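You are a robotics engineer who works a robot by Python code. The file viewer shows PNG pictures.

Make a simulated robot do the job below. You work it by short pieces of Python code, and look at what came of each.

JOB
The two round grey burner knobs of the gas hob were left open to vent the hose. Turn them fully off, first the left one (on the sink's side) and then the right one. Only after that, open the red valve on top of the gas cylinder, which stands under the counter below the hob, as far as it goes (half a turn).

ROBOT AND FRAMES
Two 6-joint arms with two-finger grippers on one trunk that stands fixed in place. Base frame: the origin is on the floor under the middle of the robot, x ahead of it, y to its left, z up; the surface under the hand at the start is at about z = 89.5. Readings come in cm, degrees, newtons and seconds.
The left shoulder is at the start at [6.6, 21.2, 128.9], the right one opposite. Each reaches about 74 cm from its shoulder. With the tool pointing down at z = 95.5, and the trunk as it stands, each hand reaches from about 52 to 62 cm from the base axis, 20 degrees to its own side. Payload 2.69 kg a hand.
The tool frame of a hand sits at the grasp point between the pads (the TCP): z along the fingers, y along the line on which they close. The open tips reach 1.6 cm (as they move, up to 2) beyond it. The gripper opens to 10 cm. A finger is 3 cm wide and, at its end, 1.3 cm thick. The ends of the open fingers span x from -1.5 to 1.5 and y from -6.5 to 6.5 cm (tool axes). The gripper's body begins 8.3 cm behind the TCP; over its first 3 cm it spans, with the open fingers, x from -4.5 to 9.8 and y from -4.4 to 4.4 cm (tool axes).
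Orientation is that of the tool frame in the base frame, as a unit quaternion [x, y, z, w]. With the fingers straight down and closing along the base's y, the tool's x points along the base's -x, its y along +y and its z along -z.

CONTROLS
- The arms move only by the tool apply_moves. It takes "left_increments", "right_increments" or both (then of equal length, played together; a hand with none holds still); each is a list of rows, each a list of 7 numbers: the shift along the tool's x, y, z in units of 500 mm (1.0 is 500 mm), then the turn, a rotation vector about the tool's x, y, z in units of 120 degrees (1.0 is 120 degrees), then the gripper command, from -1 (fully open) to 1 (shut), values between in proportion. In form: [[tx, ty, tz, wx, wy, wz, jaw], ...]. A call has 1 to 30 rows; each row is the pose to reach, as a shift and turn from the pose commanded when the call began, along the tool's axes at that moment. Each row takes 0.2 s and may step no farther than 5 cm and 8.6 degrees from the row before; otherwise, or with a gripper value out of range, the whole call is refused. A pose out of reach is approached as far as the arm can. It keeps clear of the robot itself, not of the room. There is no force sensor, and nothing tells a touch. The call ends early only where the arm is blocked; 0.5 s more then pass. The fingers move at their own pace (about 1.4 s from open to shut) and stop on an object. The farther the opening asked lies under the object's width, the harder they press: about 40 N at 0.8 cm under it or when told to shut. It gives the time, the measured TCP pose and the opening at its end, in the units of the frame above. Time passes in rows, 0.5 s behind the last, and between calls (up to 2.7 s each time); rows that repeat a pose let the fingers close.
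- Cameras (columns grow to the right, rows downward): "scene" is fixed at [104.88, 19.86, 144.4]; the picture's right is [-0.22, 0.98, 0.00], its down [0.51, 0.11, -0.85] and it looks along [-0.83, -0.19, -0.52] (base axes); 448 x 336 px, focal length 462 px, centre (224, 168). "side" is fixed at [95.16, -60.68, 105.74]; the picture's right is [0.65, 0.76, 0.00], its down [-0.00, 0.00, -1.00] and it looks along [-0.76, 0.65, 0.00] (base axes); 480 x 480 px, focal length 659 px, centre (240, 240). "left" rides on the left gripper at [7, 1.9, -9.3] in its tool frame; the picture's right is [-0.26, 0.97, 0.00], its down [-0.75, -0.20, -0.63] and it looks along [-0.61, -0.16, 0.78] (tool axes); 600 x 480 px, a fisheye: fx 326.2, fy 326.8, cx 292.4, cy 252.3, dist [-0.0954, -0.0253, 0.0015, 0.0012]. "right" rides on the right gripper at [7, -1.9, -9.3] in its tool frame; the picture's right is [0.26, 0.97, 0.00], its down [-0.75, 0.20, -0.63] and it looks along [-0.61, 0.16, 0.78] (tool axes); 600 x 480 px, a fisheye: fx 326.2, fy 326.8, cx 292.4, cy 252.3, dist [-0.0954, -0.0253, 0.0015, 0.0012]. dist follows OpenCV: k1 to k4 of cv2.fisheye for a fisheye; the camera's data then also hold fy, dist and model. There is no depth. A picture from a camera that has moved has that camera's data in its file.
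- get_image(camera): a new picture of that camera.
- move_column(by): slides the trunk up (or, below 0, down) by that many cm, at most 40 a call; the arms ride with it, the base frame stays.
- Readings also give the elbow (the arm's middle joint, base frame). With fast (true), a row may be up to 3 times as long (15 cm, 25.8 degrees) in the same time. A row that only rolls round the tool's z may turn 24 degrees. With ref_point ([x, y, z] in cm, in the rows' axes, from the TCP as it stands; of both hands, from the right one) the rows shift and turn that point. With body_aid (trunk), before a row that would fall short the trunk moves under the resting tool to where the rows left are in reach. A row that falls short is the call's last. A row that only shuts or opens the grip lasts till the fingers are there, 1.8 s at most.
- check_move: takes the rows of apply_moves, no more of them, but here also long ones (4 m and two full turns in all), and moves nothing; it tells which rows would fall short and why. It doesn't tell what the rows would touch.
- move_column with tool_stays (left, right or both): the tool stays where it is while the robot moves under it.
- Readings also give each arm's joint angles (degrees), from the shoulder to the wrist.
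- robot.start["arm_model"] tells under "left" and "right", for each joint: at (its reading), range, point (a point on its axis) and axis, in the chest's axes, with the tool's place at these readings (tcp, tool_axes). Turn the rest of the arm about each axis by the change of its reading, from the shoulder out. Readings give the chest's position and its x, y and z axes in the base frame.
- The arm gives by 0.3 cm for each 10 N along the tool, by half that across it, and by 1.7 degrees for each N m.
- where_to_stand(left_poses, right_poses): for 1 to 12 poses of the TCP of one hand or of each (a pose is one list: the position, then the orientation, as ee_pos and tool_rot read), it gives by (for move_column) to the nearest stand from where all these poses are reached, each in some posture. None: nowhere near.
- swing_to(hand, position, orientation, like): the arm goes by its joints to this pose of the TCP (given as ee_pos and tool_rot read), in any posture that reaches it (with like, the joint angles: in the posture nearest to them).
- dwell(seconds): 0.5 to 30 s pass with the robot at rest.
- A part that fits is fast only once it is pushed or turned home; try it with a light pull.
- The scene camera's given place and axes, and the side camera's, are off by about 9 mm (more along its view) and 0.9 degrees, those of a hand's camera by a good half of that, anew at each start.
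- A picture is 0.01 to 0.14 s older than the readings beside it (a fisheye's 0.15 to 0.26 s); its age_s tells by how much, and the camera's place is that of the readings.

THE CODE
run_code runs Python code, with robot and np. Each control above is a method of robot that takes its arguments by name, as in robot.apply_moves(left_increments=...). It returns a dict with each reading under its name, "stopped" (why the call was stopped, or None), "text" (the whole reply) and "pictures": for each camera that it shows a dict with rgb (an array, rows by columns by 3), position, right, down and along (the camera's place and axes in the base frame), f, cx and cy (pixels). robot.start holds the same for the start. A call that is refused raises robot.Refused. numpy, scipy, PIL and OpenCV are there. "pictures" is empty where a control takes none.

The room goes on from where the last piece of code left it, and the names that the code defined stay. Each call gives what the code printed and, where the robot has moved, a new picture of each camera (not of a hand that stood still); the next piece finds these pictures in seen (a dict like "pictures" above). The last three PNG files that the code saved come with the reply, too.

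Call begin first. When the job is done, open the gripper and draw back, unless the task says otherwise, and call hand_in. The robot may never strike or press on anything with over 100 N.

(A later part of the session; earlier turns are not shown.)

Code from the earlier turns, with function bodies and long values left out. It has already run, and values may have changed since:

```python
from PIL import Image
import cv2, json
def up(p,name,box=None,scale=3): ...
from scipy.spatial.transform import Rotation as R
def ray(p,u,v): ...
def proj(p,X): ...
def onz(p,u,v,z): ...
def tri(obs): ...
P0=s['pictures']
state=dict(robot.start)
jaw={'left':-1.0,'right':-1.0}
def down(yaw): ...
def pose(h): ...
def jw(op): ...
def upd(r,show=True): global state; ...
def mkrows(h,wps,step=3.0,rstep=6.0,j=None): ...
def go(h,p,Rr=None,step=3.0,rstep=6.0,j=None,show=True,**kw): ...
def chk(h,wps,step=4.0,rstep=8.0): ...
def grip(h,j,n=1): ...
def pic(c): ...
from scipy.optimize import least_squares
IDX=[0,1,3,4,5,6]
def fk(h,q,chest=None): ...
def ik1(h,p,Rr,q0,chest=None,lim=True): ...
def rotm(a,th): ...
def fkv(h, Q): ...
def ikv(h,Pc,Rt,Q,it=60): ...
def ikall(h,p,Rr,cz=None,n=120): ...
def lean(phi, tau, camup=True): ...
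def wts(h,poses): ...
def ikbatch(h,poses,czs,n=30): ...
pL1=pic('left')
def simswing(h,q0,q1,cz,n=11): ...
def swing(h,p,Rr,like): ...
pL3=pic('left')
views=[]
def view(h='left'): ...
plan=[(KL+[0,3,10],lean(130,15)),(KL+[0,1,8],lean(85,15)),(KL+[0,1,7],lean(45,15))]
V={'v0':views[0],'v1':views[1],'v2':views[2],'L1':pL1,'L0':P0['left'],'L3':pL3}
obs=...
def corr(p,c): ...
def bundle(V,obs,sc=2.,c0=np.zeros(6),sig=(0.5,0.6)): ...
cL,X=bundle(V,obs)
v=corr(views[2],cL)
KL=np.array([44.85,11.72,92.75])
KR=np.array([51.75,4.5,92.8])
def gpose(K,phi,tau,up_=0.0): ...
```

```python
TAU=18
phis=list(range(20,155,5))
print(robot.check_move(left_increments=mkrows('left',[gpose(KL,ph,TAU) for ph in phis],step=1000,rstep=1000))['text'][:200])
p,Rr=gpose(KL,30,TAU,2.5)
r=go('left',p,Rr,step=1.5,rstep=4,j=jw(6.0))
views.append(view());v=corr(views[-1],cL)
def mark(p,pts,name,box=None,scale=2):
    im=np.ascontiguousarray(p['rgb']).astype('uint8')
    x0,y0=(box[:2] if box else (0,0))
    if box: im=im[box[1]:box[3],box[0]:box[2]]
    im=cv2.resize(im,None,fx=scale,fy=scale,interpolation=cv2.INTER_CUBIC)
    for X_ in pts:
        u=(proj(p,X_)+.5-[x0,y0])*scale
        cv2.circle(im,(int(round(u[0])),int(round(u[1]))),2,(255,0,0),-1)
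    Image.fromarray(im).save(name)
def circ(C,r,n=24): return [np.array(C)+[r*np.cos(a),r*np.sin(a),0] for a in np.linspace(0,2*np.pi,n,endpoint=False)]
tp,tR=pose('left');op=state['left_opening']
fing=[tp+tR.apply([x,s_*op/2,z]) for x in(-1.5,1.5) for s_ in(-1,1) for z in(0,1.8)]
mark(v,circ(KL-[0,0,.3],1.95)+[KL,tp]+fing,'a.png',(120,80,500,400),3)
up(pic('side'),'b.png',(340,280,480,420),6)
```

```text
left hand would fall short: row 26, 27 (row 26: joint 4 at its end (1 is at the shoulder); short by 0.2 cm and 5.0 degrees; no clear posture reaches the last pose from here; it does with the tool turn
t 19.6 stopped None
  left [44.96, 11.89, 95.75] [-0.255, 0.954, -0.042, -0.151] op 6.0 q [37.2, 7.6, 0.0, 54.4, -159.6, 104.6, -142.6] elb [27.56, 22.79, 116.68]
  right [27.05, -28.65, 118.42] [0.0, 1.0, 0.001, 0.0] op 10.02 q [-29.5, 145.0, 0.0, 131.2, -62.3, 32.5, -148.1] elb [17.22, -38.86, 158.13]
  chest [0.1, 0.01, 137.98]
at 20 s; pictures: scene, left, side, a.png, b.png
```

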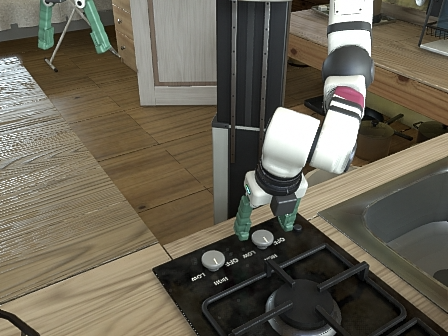

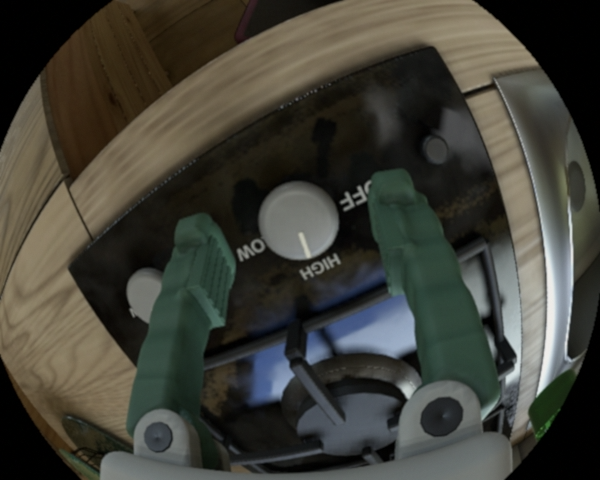

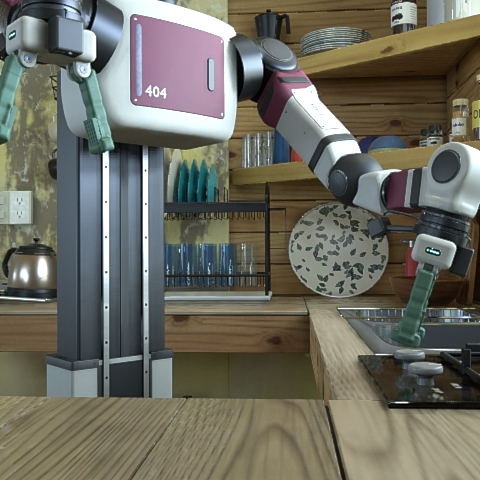

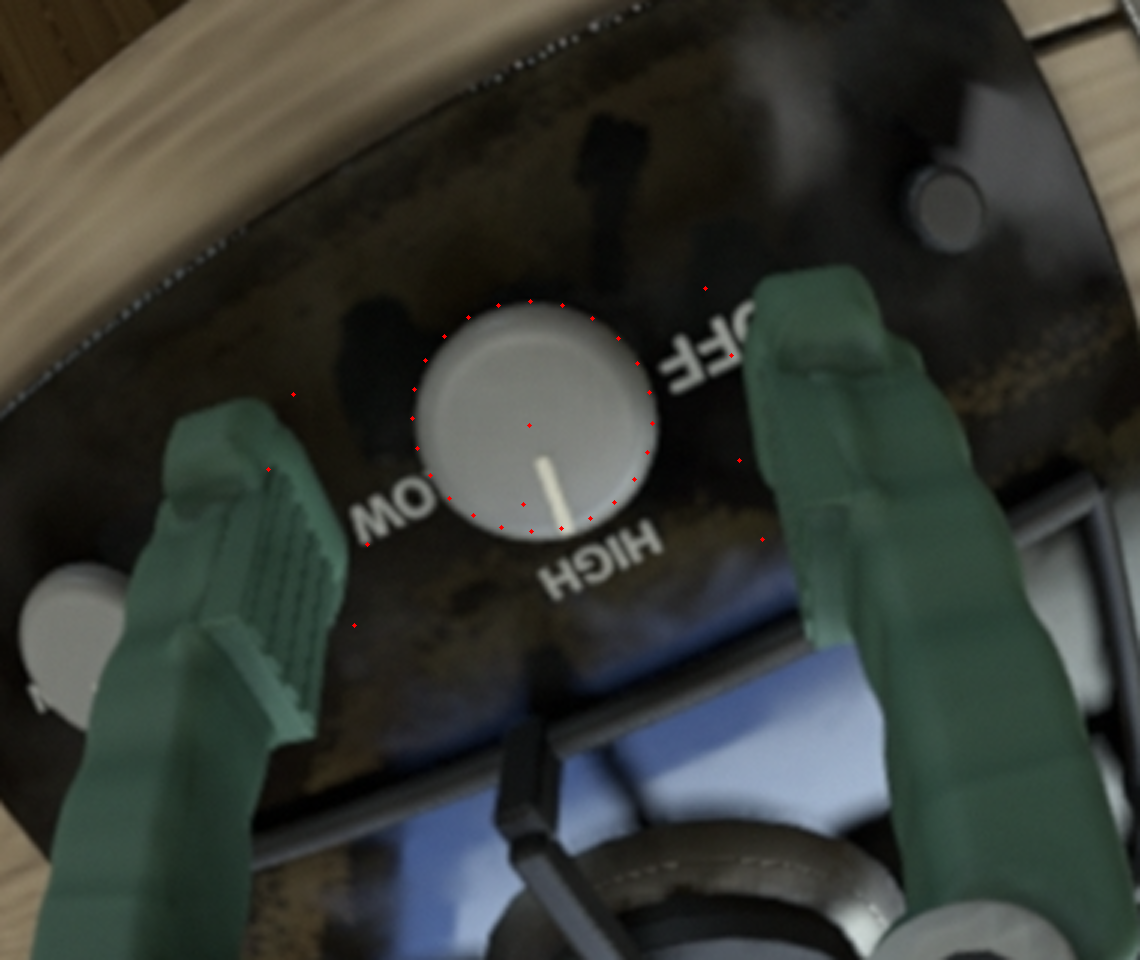

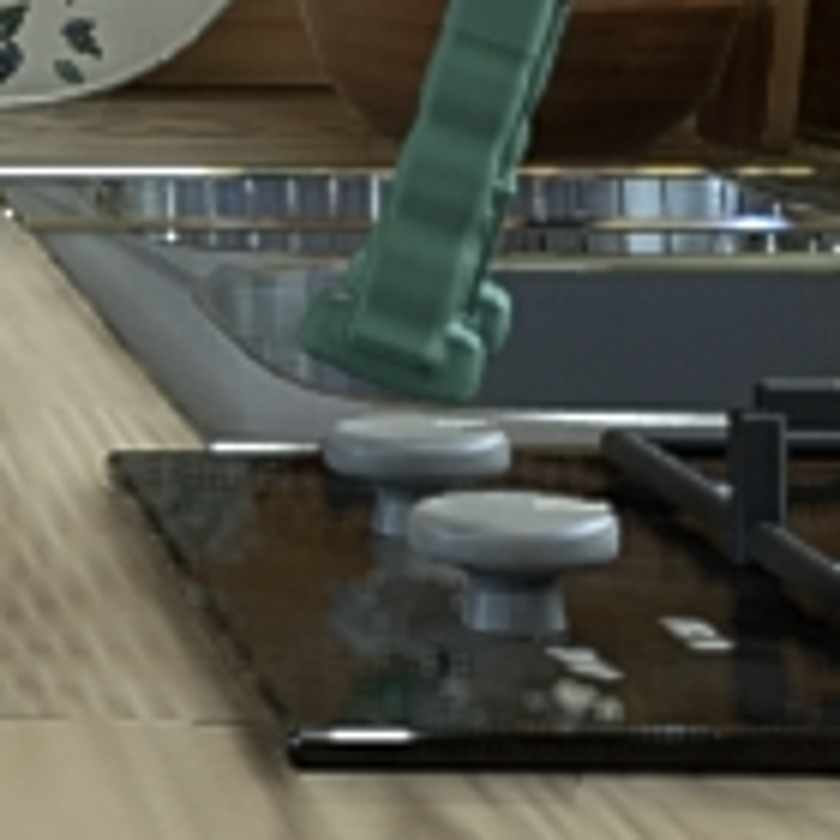

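```python
KL=np.array([44.9,11.76,92.7])
p,Rr=gpose(KL,30,TAU,-0.05)
r=go('left',p,Rr,step=0.7,rstep=4)
up(pic('side'),'a.png',(340,280,480,420),6)
grip('left',jw(3.3),2)
views.append(view());v=corr(views[-1],cL)
tp,tR=pose('left')
mark(v,circ(KL-[0,0,.3],1.95)+[KL,tp],'b.png',(120,80,500,400),3)
```

```text
t 21.3 stopped None
  left [45.28, 11.93, 93.09] [-0.255, 0.954, -0.042, -0.151] op 6.0 q [38.9, 7.1, 0.0, 45.0, -160.2, 97.1, -144.8] elb [28.3, 22.51, 117.17]
  right [27.06, -28.67, 118.41] [0.0, 1.0, 0.001, 0.0] op 10.02 q [-29.5, 145.0, 0.0, 131.2, -62.3, 32.5, -148.1] elb [17.22, -38.86, 158.13]
  chest [0.11, -0.01, 137.98]
t 22.7 stopped None
  left [45.25, 11.95, 93.07] [-0.255, 0.954, -0.042, -0.151] op 3.76 q [38.8, 7.1, 0.0, 45.0, -160.1, 97.1, -144.9] elb [28.3, 22.51, 117.17]
  right [27.05, -28.66, 118.41] [0.0, 1.0, 0.001, 0.0] op 10.02 q [-29.5, 145.0, 0.0, 131.2, -62.3, 32.5, -148.1] elb [17.22, -38.86, 158.13]
  chest [0.09, -0.01, 137.98]
at 23 s; pictures: scene, left, side, a.png, b.png
```

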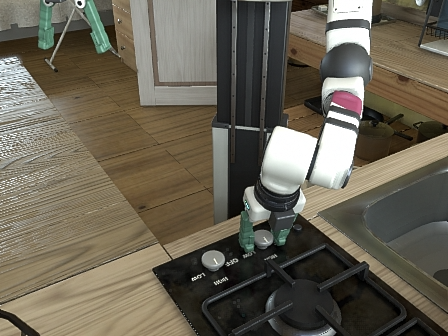

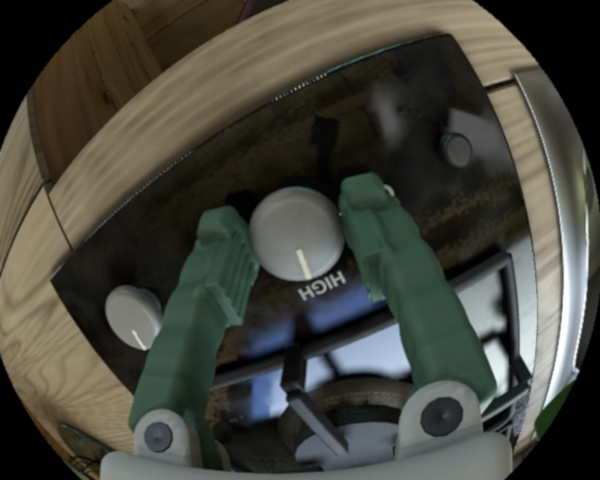

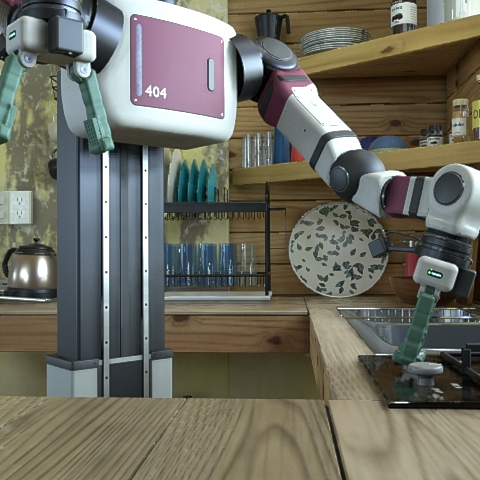

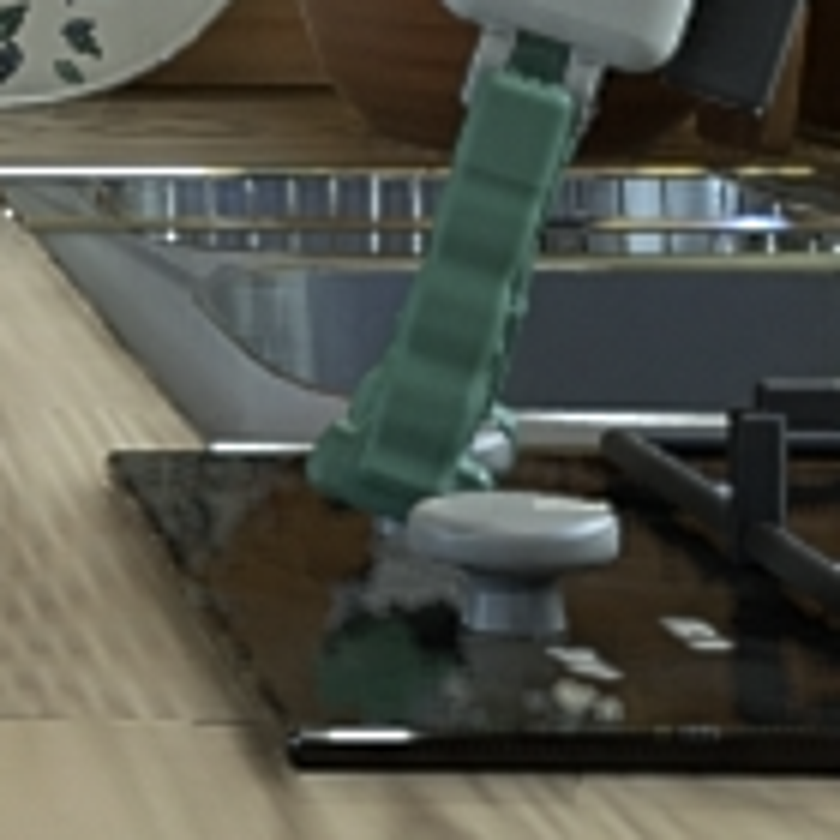

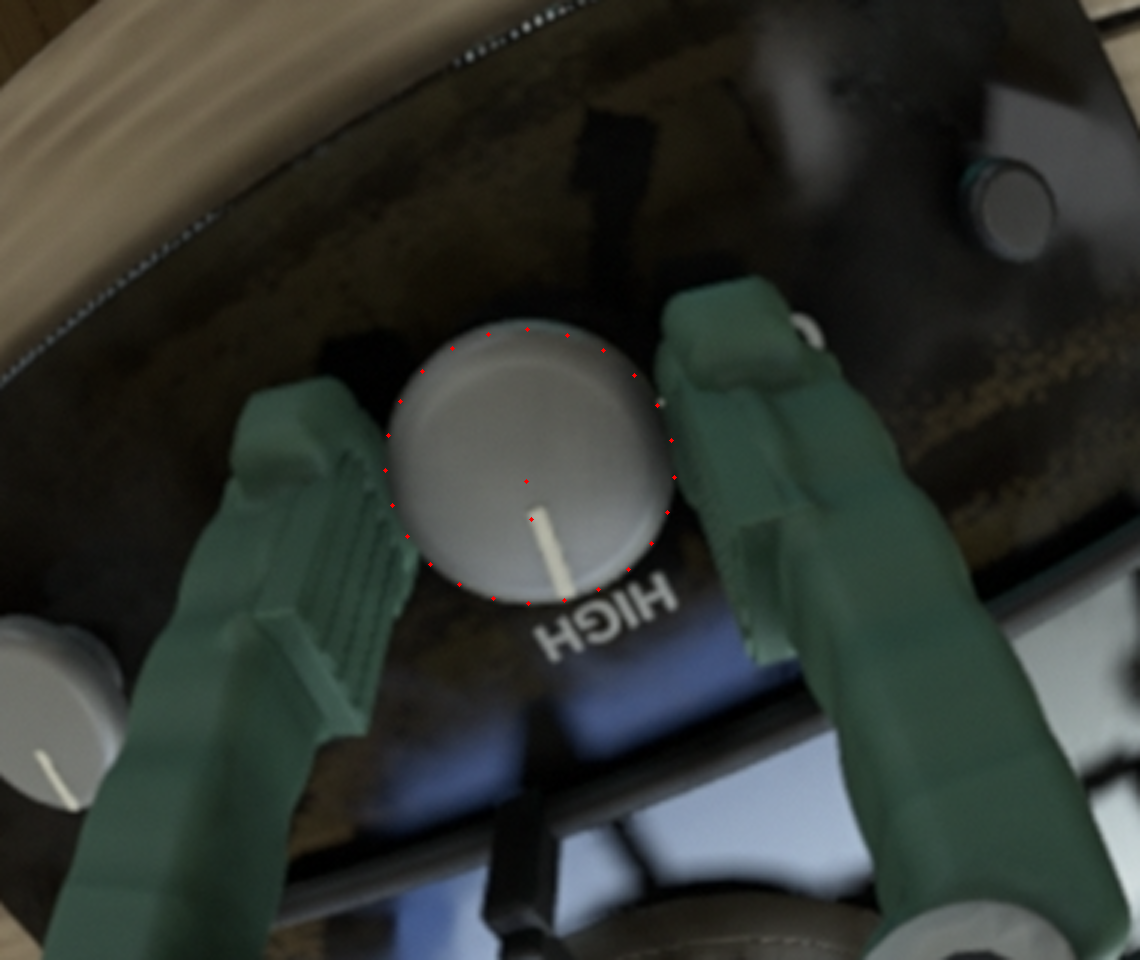

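```python
def turn(h,C,deg,per=4.0,show=True,axis=(0,0,1)):
    p0,R0=pose(h);n=int(np.ceil(abs(deg)/per));rows=[]
    for i in range(1,n+1):
        Rz=R.from_rotvec(np.radians(deg*i/n)*np.array(axis,float))
        p=C+Rz.apply(p0-C);Rr=Rz*R0
        rows.append([float(x) for x in np.r_[R0.inv().apply(p-p0)/50,np.degrees((R0.inv()*Rr).as_rotvec())/120,jaw[h]]])
    c=robot.check_move(**{h+'_increments':rows})
    if 'short' in c['text']: print('NOT MOVED',c['text']);return None
    return upd(robot.apply_moves(**{h+'_increments':rows}),show)
def topdown(p,C,half=6,ppc=60,yaw=44):
    # picture of the plane z=C[2]; hob's rear is up, sink's side is left
    n=int(2*half*ppc);g=(np.arange(n)+.5)/ppc-half
    f=np.array([np.cos(np.radians(yaw)),np.sin(np.radians(yaw)),0]);rt=np.array([f[1],-f[0],0])
    Xs=np.array(C)+g[None,:,None]*rt-g[:,None,None]*f
    uv=proj(p,Xs).astype('float32')
    return cv2.remap(np.ascontiguousarray(p['rgb']).astype('uint8'),uv[...,0],uv[...,1],cv2.INTER_CUBIC)
def markang(p,K):
    im=topdown(p,K+[0,0,.1],2.2,60).astype(float);g=(np.arange(im.shape[0])+.5)/60-2.2
    xx,yy=np.meshgrid(g,g);rr=np.hypot(xx,yy);b=im[...,:2].mean(2)
    m=rr<1.65;med=np.median(b[m]);mx=b[m].max();sel=m&(b>med+.6*(mx-med))
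    pts=np.c_[xx[sel],yy[sel]];c=pts.mean(0);d=np.linalg.svd(pts-c,full_matrices=False)[2][0]
    if d@c<0:d=-d
    return round(44+np.degrees(np.arctan2(-d[0],-d[1])),1),round(44+np.degrees(np.arctan2(-c[0],-c[1])),1)
print('before',markang(v,KL))
turn('left',KL,45)
v=corr(view(),cL);print('mark azimuth',markang(v,KL))
Image.fromarray(topdown(v,KL)).save('a.png')
```

```text
before (np.float64(36.6), np.float64(34.9))
t 26.2 stopped None
  left [44.95, 11.87, 93.14] [-0.602, 0.784, -0.092, -0.124] op 3.76 q [27.5, 9.4, 0.0, 62.5, -152.3, 92.9, -101.1] elb [23.62, 24.5, 113.73]
  right [27.14, -28.72, 118.39] [0.0, 1.0, 0.001, 0.0] op 10.02 q [-29.5, 145.0, 0.0, 131.2, -62.3, 32.4, -148.1] elb [17.22, -38.86, 158.13]
  chest [0.01, -0.06, 137.76]
mark azimuth (np.float64(75.6), np.float64(79.2))
at 27 s; pictures: scene, left, side, a.png
```

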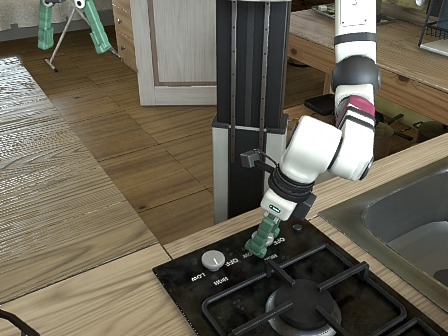

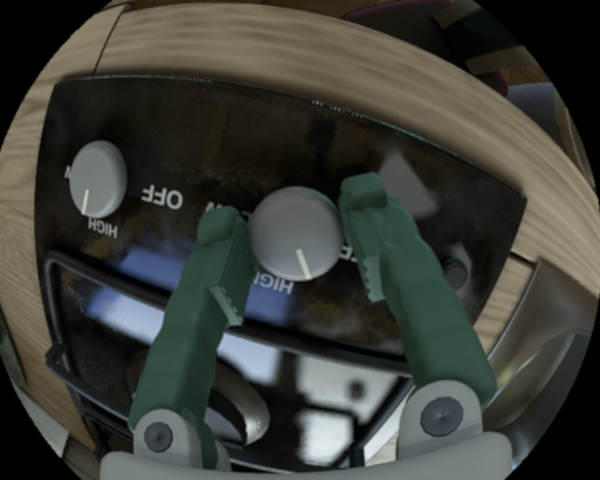

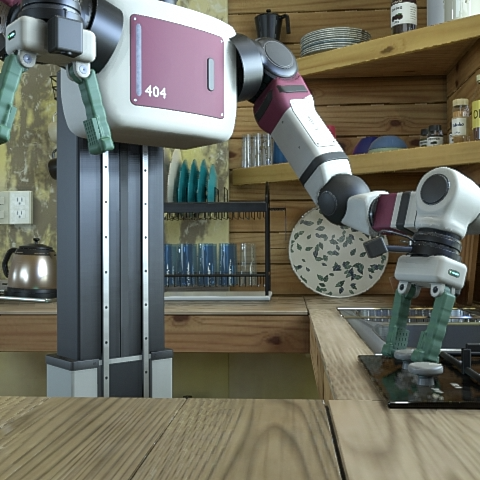

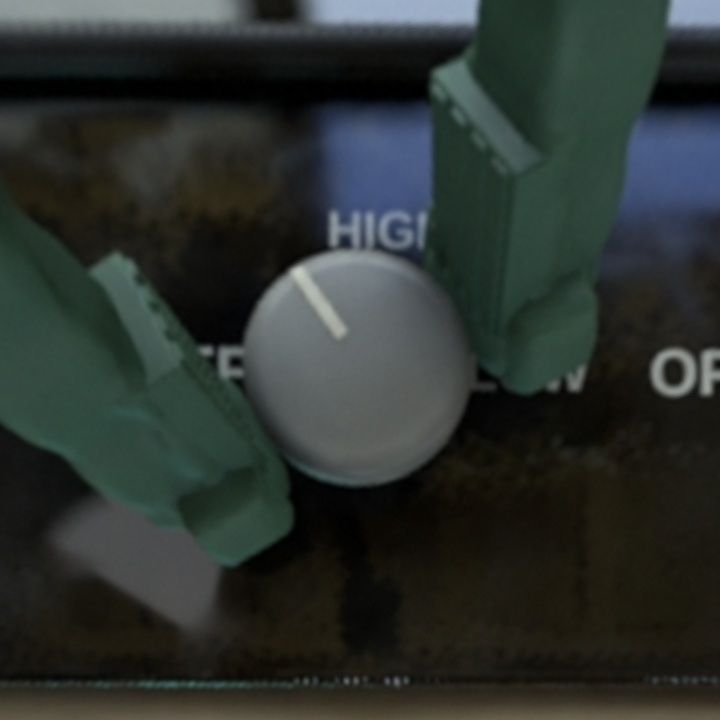

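```python
turn('left',KL,50)
v=corr(view(),cL);print('mark azimuth',markang(v,KL));a=topdown(v,KL,4,60)
turn('left',KL,9,per=2)
v=corr(view(),cL);print('mark azimuth',markang(v,KL));b=topdown(v,KL,4,60)
Image.fromarray(np.hstack([a,b])).save('a.png')
def yawof(h):
    y=pose(h)[1].apply([0,1,0]);return np.degrees(np.arctan2(y[1],y[0]))
print(yawof('left'))
```

```text
t 29.6 stopped None
  left [44.61, 12.11, 93.22] [0.874, -0.46, 0.141, 0.073] op 3.76 q [16.1, 6.8, 0.0, 81.5, -158.6, 85.4, -51.4] elb [17.98, 24.03, 110.81]
  right [26.84, -28.74, 118.51] [0.0, 1.0, 0.001, 0.001] op 10.02 q [-29.5, 145.0, 0.0, 131.2, -62.3, 32.4, -148.1] elb [17.22, -38.86, 158.13]
  chest [-0.34, -0.06, 137.84]
mark azimuth (np.float64(123.4), np.float64(126.7))
t 31.3 stopped None
  left [44.39, 12.27, 93.42] [0.907, -0.391, 0.145, 0.061] op 3.7 q [14.5, 5.6, 0.0, 84.7, -161.9, 85.1, -42.5] elb [17.01, 23.34, 110.86]
  right [26.8, -28.74, 118.51] [0.0, 1.0, 0.001, 0.001] op 10.02 q [-29.5, 145.0, 0.0, 131.2, -62.4, 32.5, -148.1] elb [17.21, -38.73, 158.36]
  chest [-0.38, -0.05, 137.84]
mark azimuth (np.float64(138.5), np.float64(118.7))
-136.61596816169845
at 32 s; pictures: scene, right, left, side, a.png
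```

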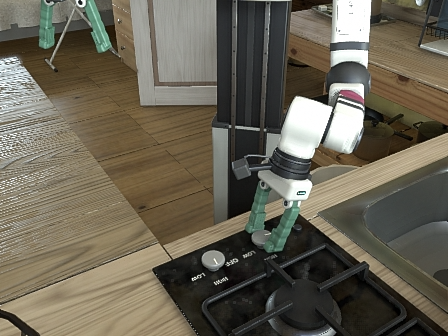

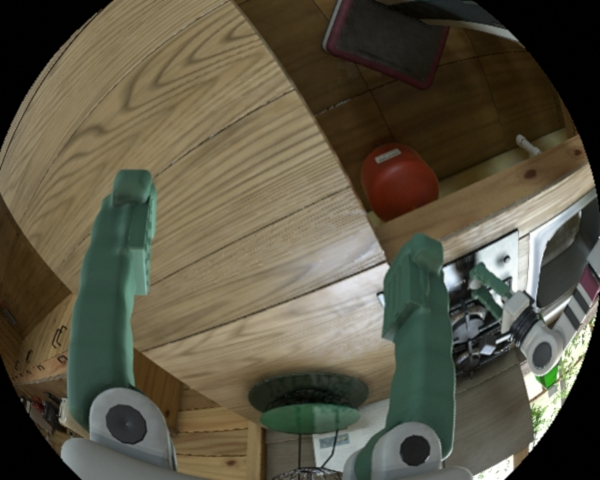

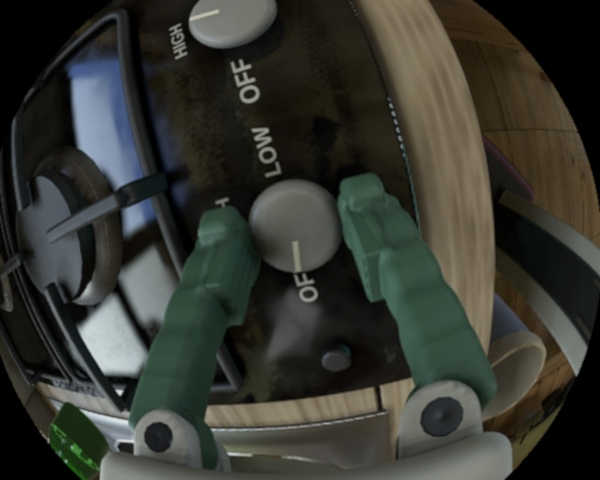

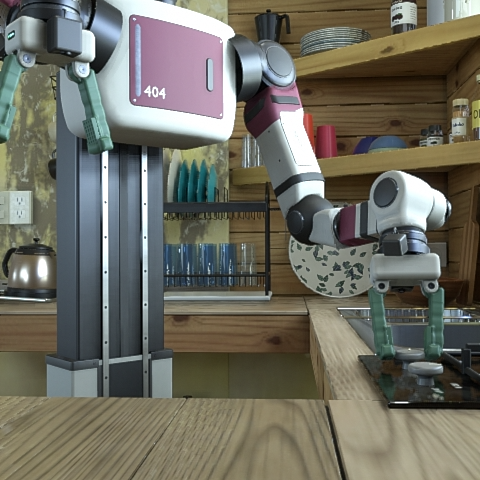

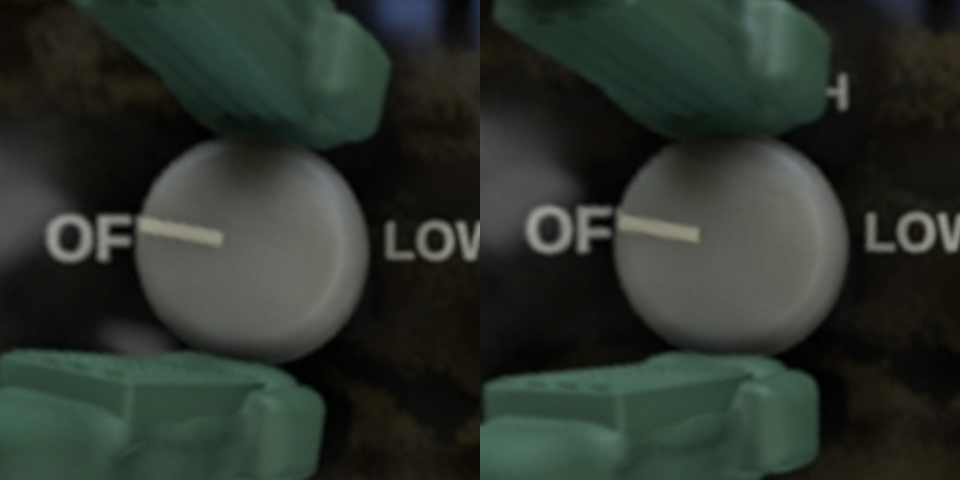

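```python
print(state['chest axes'])
grip('left',jw(6.0),2)
print(state['chest axes'],yawof('left'))
v=corr(view(),cL);a=topdown(v,KL,4,80)
p,Rr=gpose(KL,100,TAU,3.5)
go('left',pose('left')[0]+[0,0,3.3],None,step=1)
go('left',p,Rr)
v=corr(view(),cL);b=topdown(v,KL,4,80);vs1=v
Image.fromarray(np.hstack([a,b])).save('a.png')
Image.fromarray(topdown(v,(KL+KR)/2-[0,0,2.3],10,50)).save('b.png')
```

```text
[[1.0, 0.0001, 0.0025], [-0.0001, 1.0, 0.0001], [-0.0025, -0.0001, 1.0]]
t 32.9 stopped None
  left [44.78, 12.11, 93.22] [0.908, -0.387, 0.147, 0.061] op 6.01 q [14.6, 5.4, 0.0, 84.3, -162.1, 84.6, -42.0] elb [17.01, 23.34, 110.86]
  right [26.98, -28.73, 118.6] [0.0, 1.0, 0.001, 0.0] op 10.02 q [-29.5, 145.0, 0.0, 131.2, -62.3, 32.5, -148.1] elb [17.21, -38.73, 158.36]
  chest [0.01, 0.04, 137.84]
[[1.0, -0.0003, 0.0005], [0.0003, 1.0, 0.0001], [-0.0005, -0.0001, 1.0]] -136.14077108870882
t 34.7 stopped None
  left [44.74, 12.07, 96.53] [0.908, -0.387, 0.147, 0.061] op 6.01 q [15.6, 6.2, 0.0, 91.0, -161.4, 91.9, -39.4] elb [17.81, 24.08, 111.05]
  right [27.01, -28.75, 118.56] [0.0, 1.0, 0.001, 0.0] op 10.02 q [-29.5, 144.8, 0.0, 131.3, -62.5, 32.6, -148.0] elb [17.25, -38.67, 158.05]
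  chest [0.04, -0.0, 137.87]
t 36.3 stopped None
  left [45.08, 12.02, 96.44] [0.758, -0.633, 0.119, 0.101] op 6.01 q [22.4, 9.7, 0.0, 78.8, -152.1, 95.5, -72.5] elb [21.12, 25.11, 112.73]
  right [27.02, -28.75, 118.56] [0.0, 1.0, 0.001, 0.0] op 10.02 q [-29.5, 144.9, 0.0, 131.3, -62.5, 32.5, -148.0] elb [17.25, -38.67, 158.05]
  chest [0.06, -0.0, 137.87]
at 37 s; pictures: scene, left, side, a.png, b.png
```

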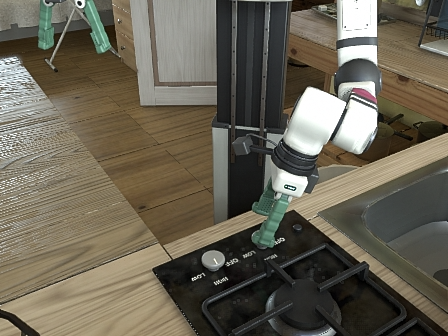

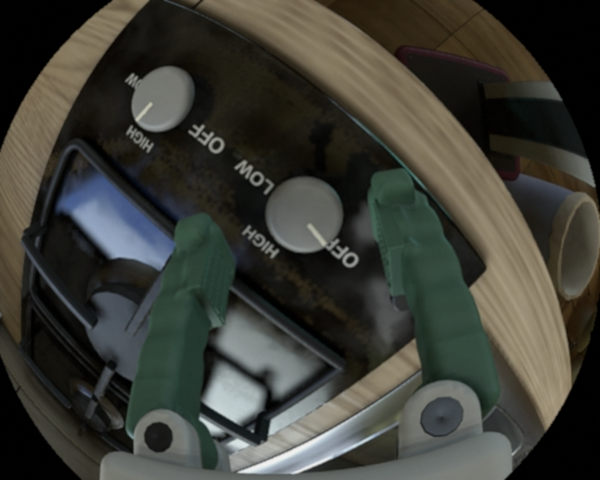

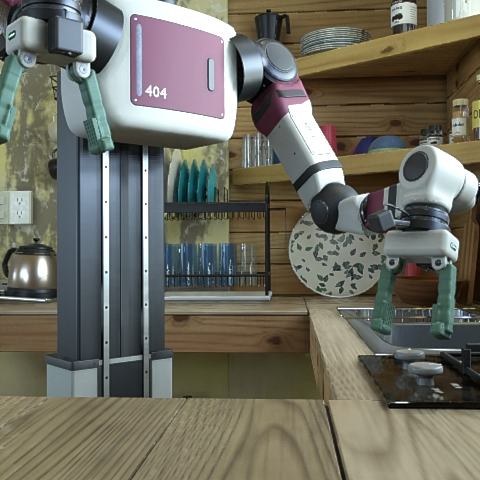

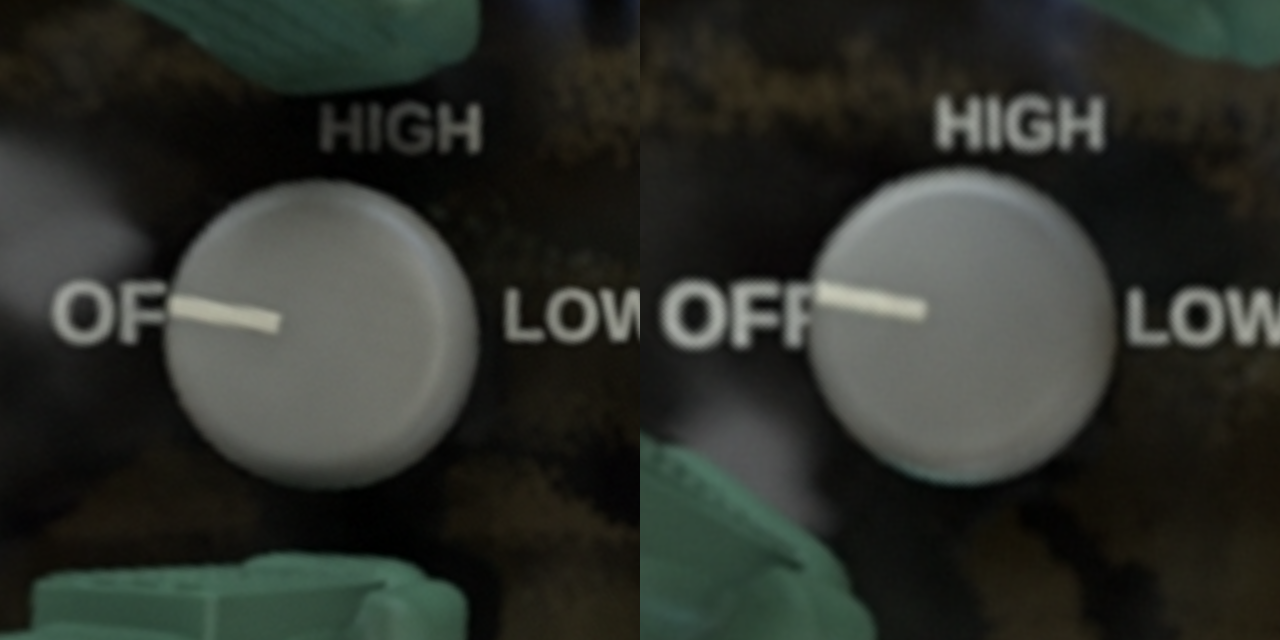

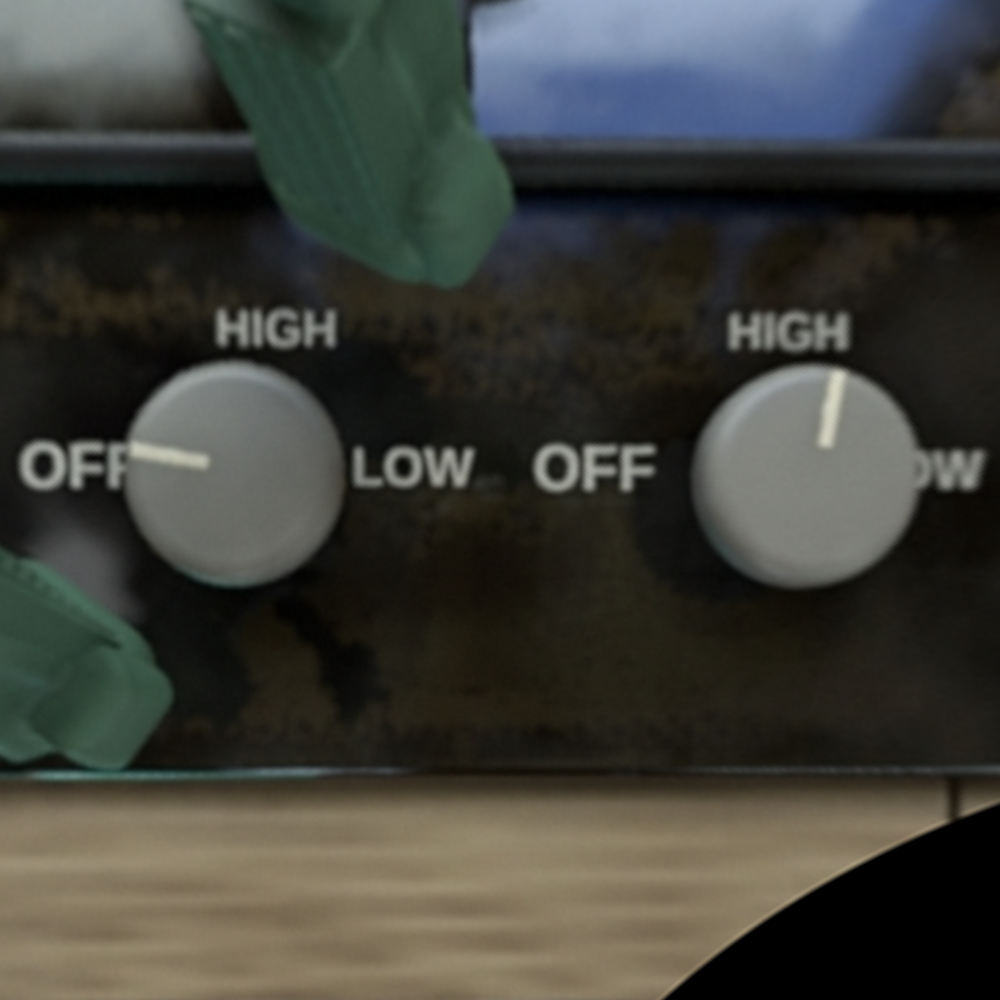

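```python
def markang2(p,K):
    im=topdown(p,K+[0,0,.1],2.2,60).astype(float);g=(np.arange(im.shape[0])+.5)/60-2.2
    xx,yy=np.meshgrid(g,g);rr=np.hypot(xx,yy);b=im[...,:2].mean(2)
    b=b-cv2.medianBlur(b.astype('uint8'),41)
    m=rr<1.6;mx=b[m].max();sel=(m&(b>.5*mx)).astype('uint8')
    n,lab,st,_=cv2.connectedComponentsWithStats(sel);sel=lab==1+np.argmax(st[1:,4])
    pts=np.c_[xx[sel],yy[sel]];w=b[sel];c=(pts*w[:,None]).sum(0)/w.sum();d=np.linalg.svd((pts-c)*np.sqrt(w)[:,None],full_matrices=False)[2][0]
    if d@c<0:d=-d
    return float(round(44+np.degrees(np.arctan2(-d[0],-d[1])),1))
print('now',markang2(vs1,KL),'right',markang2(vs1,KR),'first',markang2(corr(views[1],cL),KL))
KL=np.array([44.93,11.75,92.7])
p,Rr=gpose(KL,100,TAU,-0.2)
go('left',p,Rr,step=0.7)
grip('left',jw(2.9),2)
v=corr(view(),cL);print('gripped',markang2(v,KL),yawof('left'));a=topdown(v,KL,4,60)
turn('left',KL,7,per=1.5)
v=corr(view(),cL);print('turned',markang2(v,KL),yawof('left'));b=topdown(v,KL,4,60)
grip('left',jw(6.0),2)
v=corr(view(),cL);print('let go',markang2(v,KL),yawof('left'));c=topdown(v,KL,4,60)
Image.fromarray(np.hstack([a,b,c])).save('a.png')
```

```text
now 124.0 right 34.1 first 34.3
t 38.4 stopped None
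  left [44.7, 12.14, 92.96] [0.758, -0.634, 0.119, 0.101] op 6.01 q [21.1, 8.7, 0.0, 72.4, -153.2, 88.6, -76.1] elb [20.71, 24.78, 112.64]
  right [27.02, -28.74, 118.56] [0.0, 1.0, 0.001, 0.0] op 10.02 q [-29.5, 144.9, 0.0, 131.3, -62.5, 32.5, -148.0] elb [17.25, -38.67, 158.05]
  chest [0.05, 0.01, 137.87]
t 39.9 stopped None
  left [44.79, 11.93, 92.8] [0.755, -0.637, 0.119, 0.103] op 3.7 q [21.2, 8.7, 0.0, 72.2, -153.2, 88.6, -76.6] elb [20.6, 24.57, 112.13]
  right [27.08, -28.74, 118.44] [0.0, 1.0, 0.001, -0.001] op 10.02 q [-29.5, 144.9, 0.0, 131.3, -62.5, 32.5, -148.0] elb [17.25, -38.67, 158.05]
  chest [0.15, -0.01, 137.84]
gripped 123.5 -170.34502665224835
t 41.9 stopped None
  left [44.84, 11.84, 92.67] [0.79, -0.593, 0.122, 0.094] op 3.43 q [19.8, 8.1, 0.0, 74.1, -154.6, 87.3, -70.0] elb [19.62, 24.36, 112.22]
  right [27.13, -28.89, 118.53] [0.0, 1.0, 0.001, -0.001] op 10.02 q [-29.5, 144.9, 0.0, 131.3, -62.4, 32.5, -148.1] elb [17.25, -38.67, 158.05]
  chest [0.13, -0.13, 137.97]
turned 124.0 -163.8204103328068
t 43.4 stopped None
  left [44.68, 11.94, 92.93] [0.793, -0.589, 0.126, 0.094] op 5.96 q [19.4, 8.4, 0.0, 75.1, -154.2, 87.5, -69.6] elb [19.52, 24.39, 112.11]
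  right [27.13, -28.75, 118.45] [0.0, 1.0, 0.001, -0.001] op 10.02 q [-29.5, 144.9, 0.0, 131.3, -62.5, 32.5, -148.0] elb [17.12, -38.82, 157.87]
  chest [0.14, -0.13, 137.84]
let go 123.6 -163.2121462327497
at 44 s; pictures: scene, left, side, a.png
```

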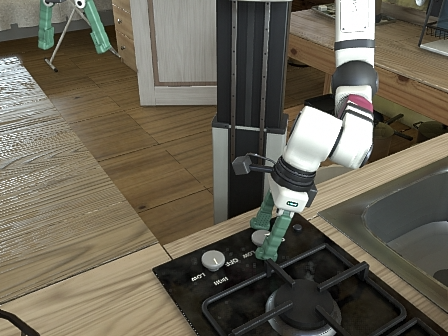

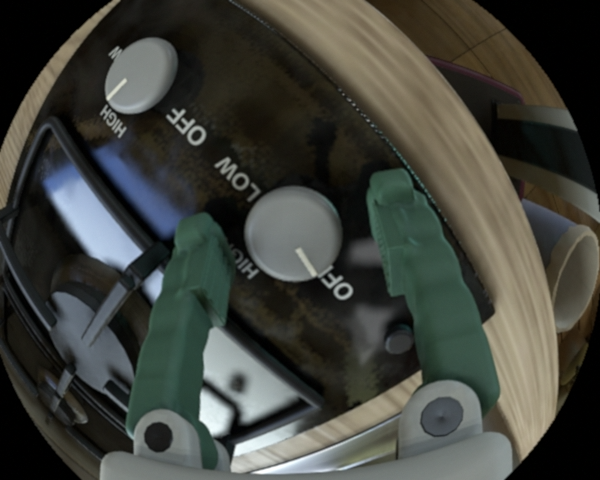

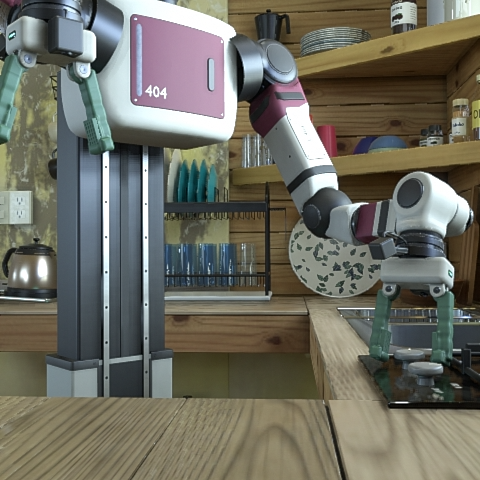

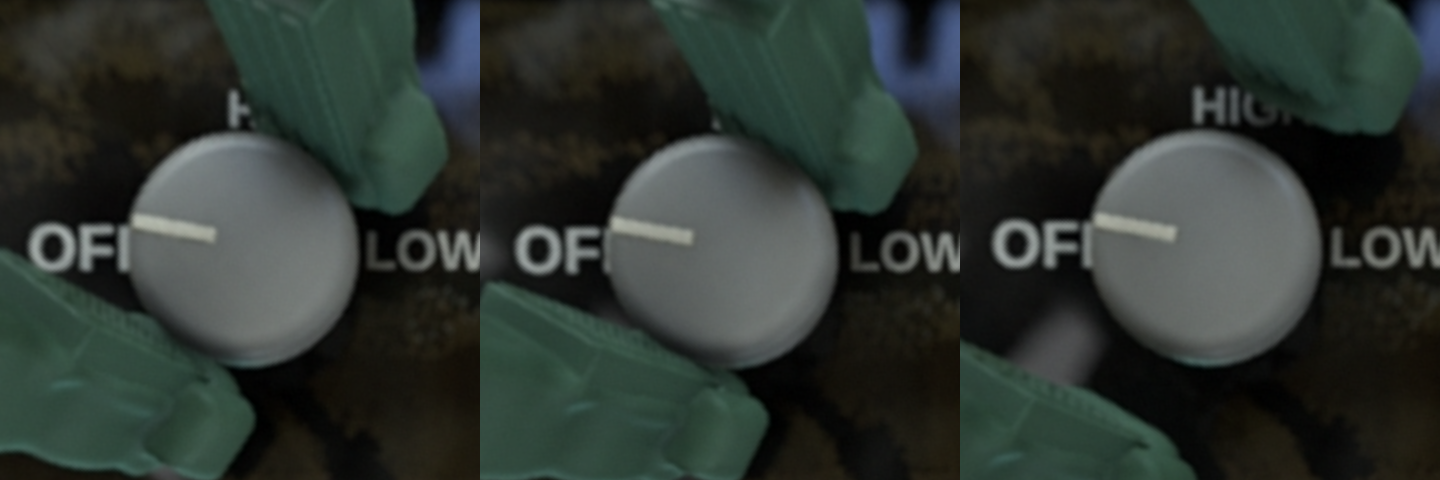

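```python
go('left',pose('left')[0]+[0,0,5],None,step=1)
KR=np.array([51.8,4.5,92.7])
phis=list(range(25,150,5))
for cz in (122,124,126,128,130,132):
  for tau in (18,22,26,30):
    poses=[gpose(KR,ph,tau) for ph in phis]
    Ps=np.array([p-[0.05,0,cz] for p,_ in poses]);Rs=np.array([r.as_matrix() for _,r in poses])
    Q=np.array([[45,6,0,55,-150,100,ph-165.] for ph in phis])
    Q,e=ikv('left',Ps,Rs,Q,60);ok=e<0.05
    if ok.any(): print(cz,tau,np.array(phis)[ok].min(),np.array(phis)[ok].max(),ok.sum(),Q[ok][0][IDX].round(0),Q[ok][-1][IDX].round(0))
```

```text
t 45.2 stopped None
  left [44.74, 12.04, 97.86] [0.793, -0.589, 0.126, 0.094] op 5.96 q [20.9, 9.7, 0.0, 84.9, -152.6, 97.7, -64.5] elb [20.33, 25.3, 112.19]
  right [26.98, -28.69, 118.45] [0.0, 1.0, 0.001, 0.0] op 10.02 q [-29.5, 144.9, 0.0, 131.3, -62.5, 32.5, -148.0] elb [17.13, -38.83, 158.05]
  chest [0.04, -0.08, 137.9]
122 18 25 130 22 [  68.    4.   27. -157.  106. -141.] [  40.    2.   83. -163.  107.  -32.]
122 22 30 135 22 [  73.    6.   13. -152.  100. -140.] [  37.    2.   88. -163.  104.  -28.]
122 26 40 140 21 [  71.    8.   13. -147.  100. -132.] [  34.    1.   92. -163.  101.  -24.]
122 30 50 140 19 [  66.    9.   21. -141.  101. -122.] [  31.    1.   95. -161.   97.  -24.]
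124 18 25 130 22 [  69.    4.   20. -157.  100. -143.] [  39.    1.   81. -164.  103.  -34.]
124 22 35 135 21 [  71.    6.   13. -152.   97. -137.] [  35.    1.   86. -164.  100.  -29.]
124 26 45 135 19 [  67.    7.   16. -146.   97. -128.] [  33.    2.   88. -161.   97.  -30.]
124 30 50 140 19 [  68.    9.   11. -141.   95. -127.] [  29.    1.   93. -162.   94.  -26.]
126 18 30 125 20 [  68.    4.   17. -156.   95. -140.] [  38.    1.   77. -163.  100.  -40.]
126 22 40 130 19 [  69.    6.   11. -151.   93. -133.] [  34.    1.   82. -162.   97.  -36.]
126 26 50 135 18 [  64.    7.   18. -146.   94. -124.] [  31.    1.   86. -162.   94.  -32.]
126 30 55 140 18 [  64.    8.   15. -141.   93. -122.] [  27.    0.   90. -163.   90.  -28.]
128 18 35 125 19 [  69.    4.    9. -155.   88. -138.] [  36.    1.   75. -163.   96.  -41.]
128 22 45 130 18 [  69.    6.    6. -149.   87. -131.] [  33.    1.   79. -162.   93.  -37.]
128 26 55 135 17 [  62.    7.   18. -145.   91. -121.] [  29.    1.   83. -162.   90.  -33.]
128 30 60 140 17 [  60.    8.   18. -140.   90. -118.] [  26.   -0.   87. -163.   86.  -30.]
130 18 45 125 17 [  63.    4.   16. -154.   87. -128.] [  35.    0.   72. -164.   92.  -43.]
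130 22 55 130 16 [  60.    6.   20. -149.   88. -120.] [  32.    0.   76. -163.   89.  -39.]
130 26 60 135 16 [  59.    7.   18. -144.   87. -118.] [  28.    0.   80. -163.   86.  -35.]
130 30 65 140 16 [  57.    8.   19. -139.   86. -115.] [  25.   -1.   84. -163.   82.  -31.]
132 18 55 120 14 [  59.    4.   20. -153.   85. -119.] [  35.    1.   66. -163.   88.  -49.]
132 22 60 130 15 [  59.    5.   17. -148.   83. -117.] [  31.    0.   73. -163.   85.  -40.]
132 26 65 135 15 [  58.    7.   16. -143.   82. -115.] [  27.   -0.   77. -163.   82.  -36.]
132 30 70 140 15 [  55.    8.   18. -139.   82. -113.] [  24.   -1.   81. -163.   78.  -33.]
at 45 s; pictures: scene, left, side
```

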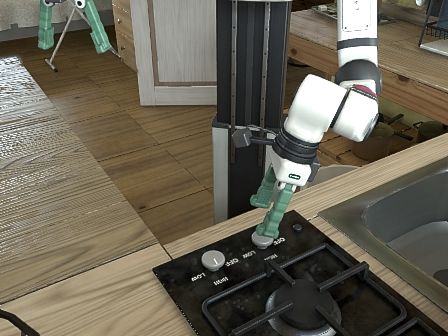

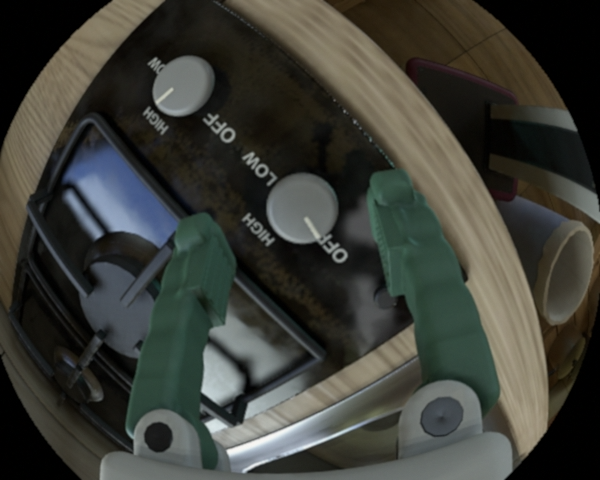

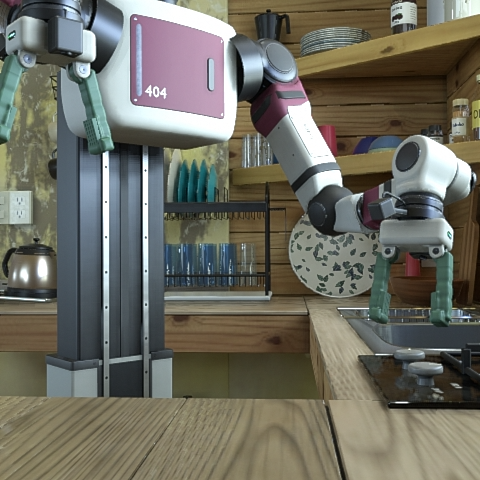

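```python
TAU=20
p,Rr=gpose(KR,95,TAU,4.0)
c=chk('left',[(p,Rr)])
if 'short' not in c['text']:
    go('left',p,Rr,step=2)
    upd(robot.move_column(by=-10.0,tool_stays='left'))
    p,Rr=gpose(KR,60,TAU,2.5)
    c=chk('left',[(p,Rr),gpose(KR,60,TAU,0),gpose(KR,85,TAU,0),gpose(KR,112,TAU,0)])
    if 'short' not in c['text']:
        go('left',p,Rr,step=1.5,rstep=4)
        views.append(view());v=corr(views[-1],cL)
        tp,tR=pose('left')
        mark(v,circ(KR-[0,0,.3],1.95)+[KR,tp],'a.png',(120,80,500,400),3)
        up(pic('side'),'b.png',(340,280,480,420),6)
        print(gpose(KR,60,TAU,2.5)[0])
```

```text
every row is in reach
t 47.0 stopped None
  left [51.78, 4.73, 97.33] [0.727, -0.665, 0.126, 0.117] op 5.96 q [41.2, 3.5, 0.0, 49.5, -153.9, 84.3, -77.1] elb [28.46, 20.43, 118.0]
  right [26.96, -28.67, 118.46] [0.0, 1.0, 0.001, 0.0] op 10.02 q [-29.5, 144.9, 0.0, 131.3, -62.5, 32.5, -148.0] elb [17.13, -38.83, 158.05]
  chest [0.03, -0.06, 137.9]
t 49.0 stopped None
  left [51.85, 4.71, 97.31] [0.727, -0.665, 0.126, 0.117] op 5.96 q [44.8, 5.6, 0.0, 66.7, -151.2, 102.8, -68.0] elb [30.11, 20.84, 109.57]
  right [27.3, -28.66, 108.59] [0.0, 1.0, 0.001, 0.0] op 10.02 q [-29.9, 145.3, 0.0, 131.2, -62.3, 32.0, -148.2] elb [17.32, -38.75, 148.22]
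  chest [0.06, -0.04, 128.01]
every row is in reach
t 51.2 stopped None
  left [51.89, 4.75, 95.41] [-0.492, 0.853, -0.086, -0.15] op 5.96 q [54.6, 5.8, 0.0, 42.6, -150.5, 101.2, -107.1] elb [33.21, 19.61, 113.73]
  right [27.29, -28.67, 108.55] [0.0, 1.0, 0.001, 0.0] op 10.02 q [-30.0, 145.3, 0.0, 131.1, -62.3, 31.9, -148.1] elb [17.32, -38.75, 148.22]
  chest [0.06, -0.04, 128.02]
[51.95  4.77 95.6 ]
at 52 s; pictures: scene, right, left, side, a.png, b.png
```

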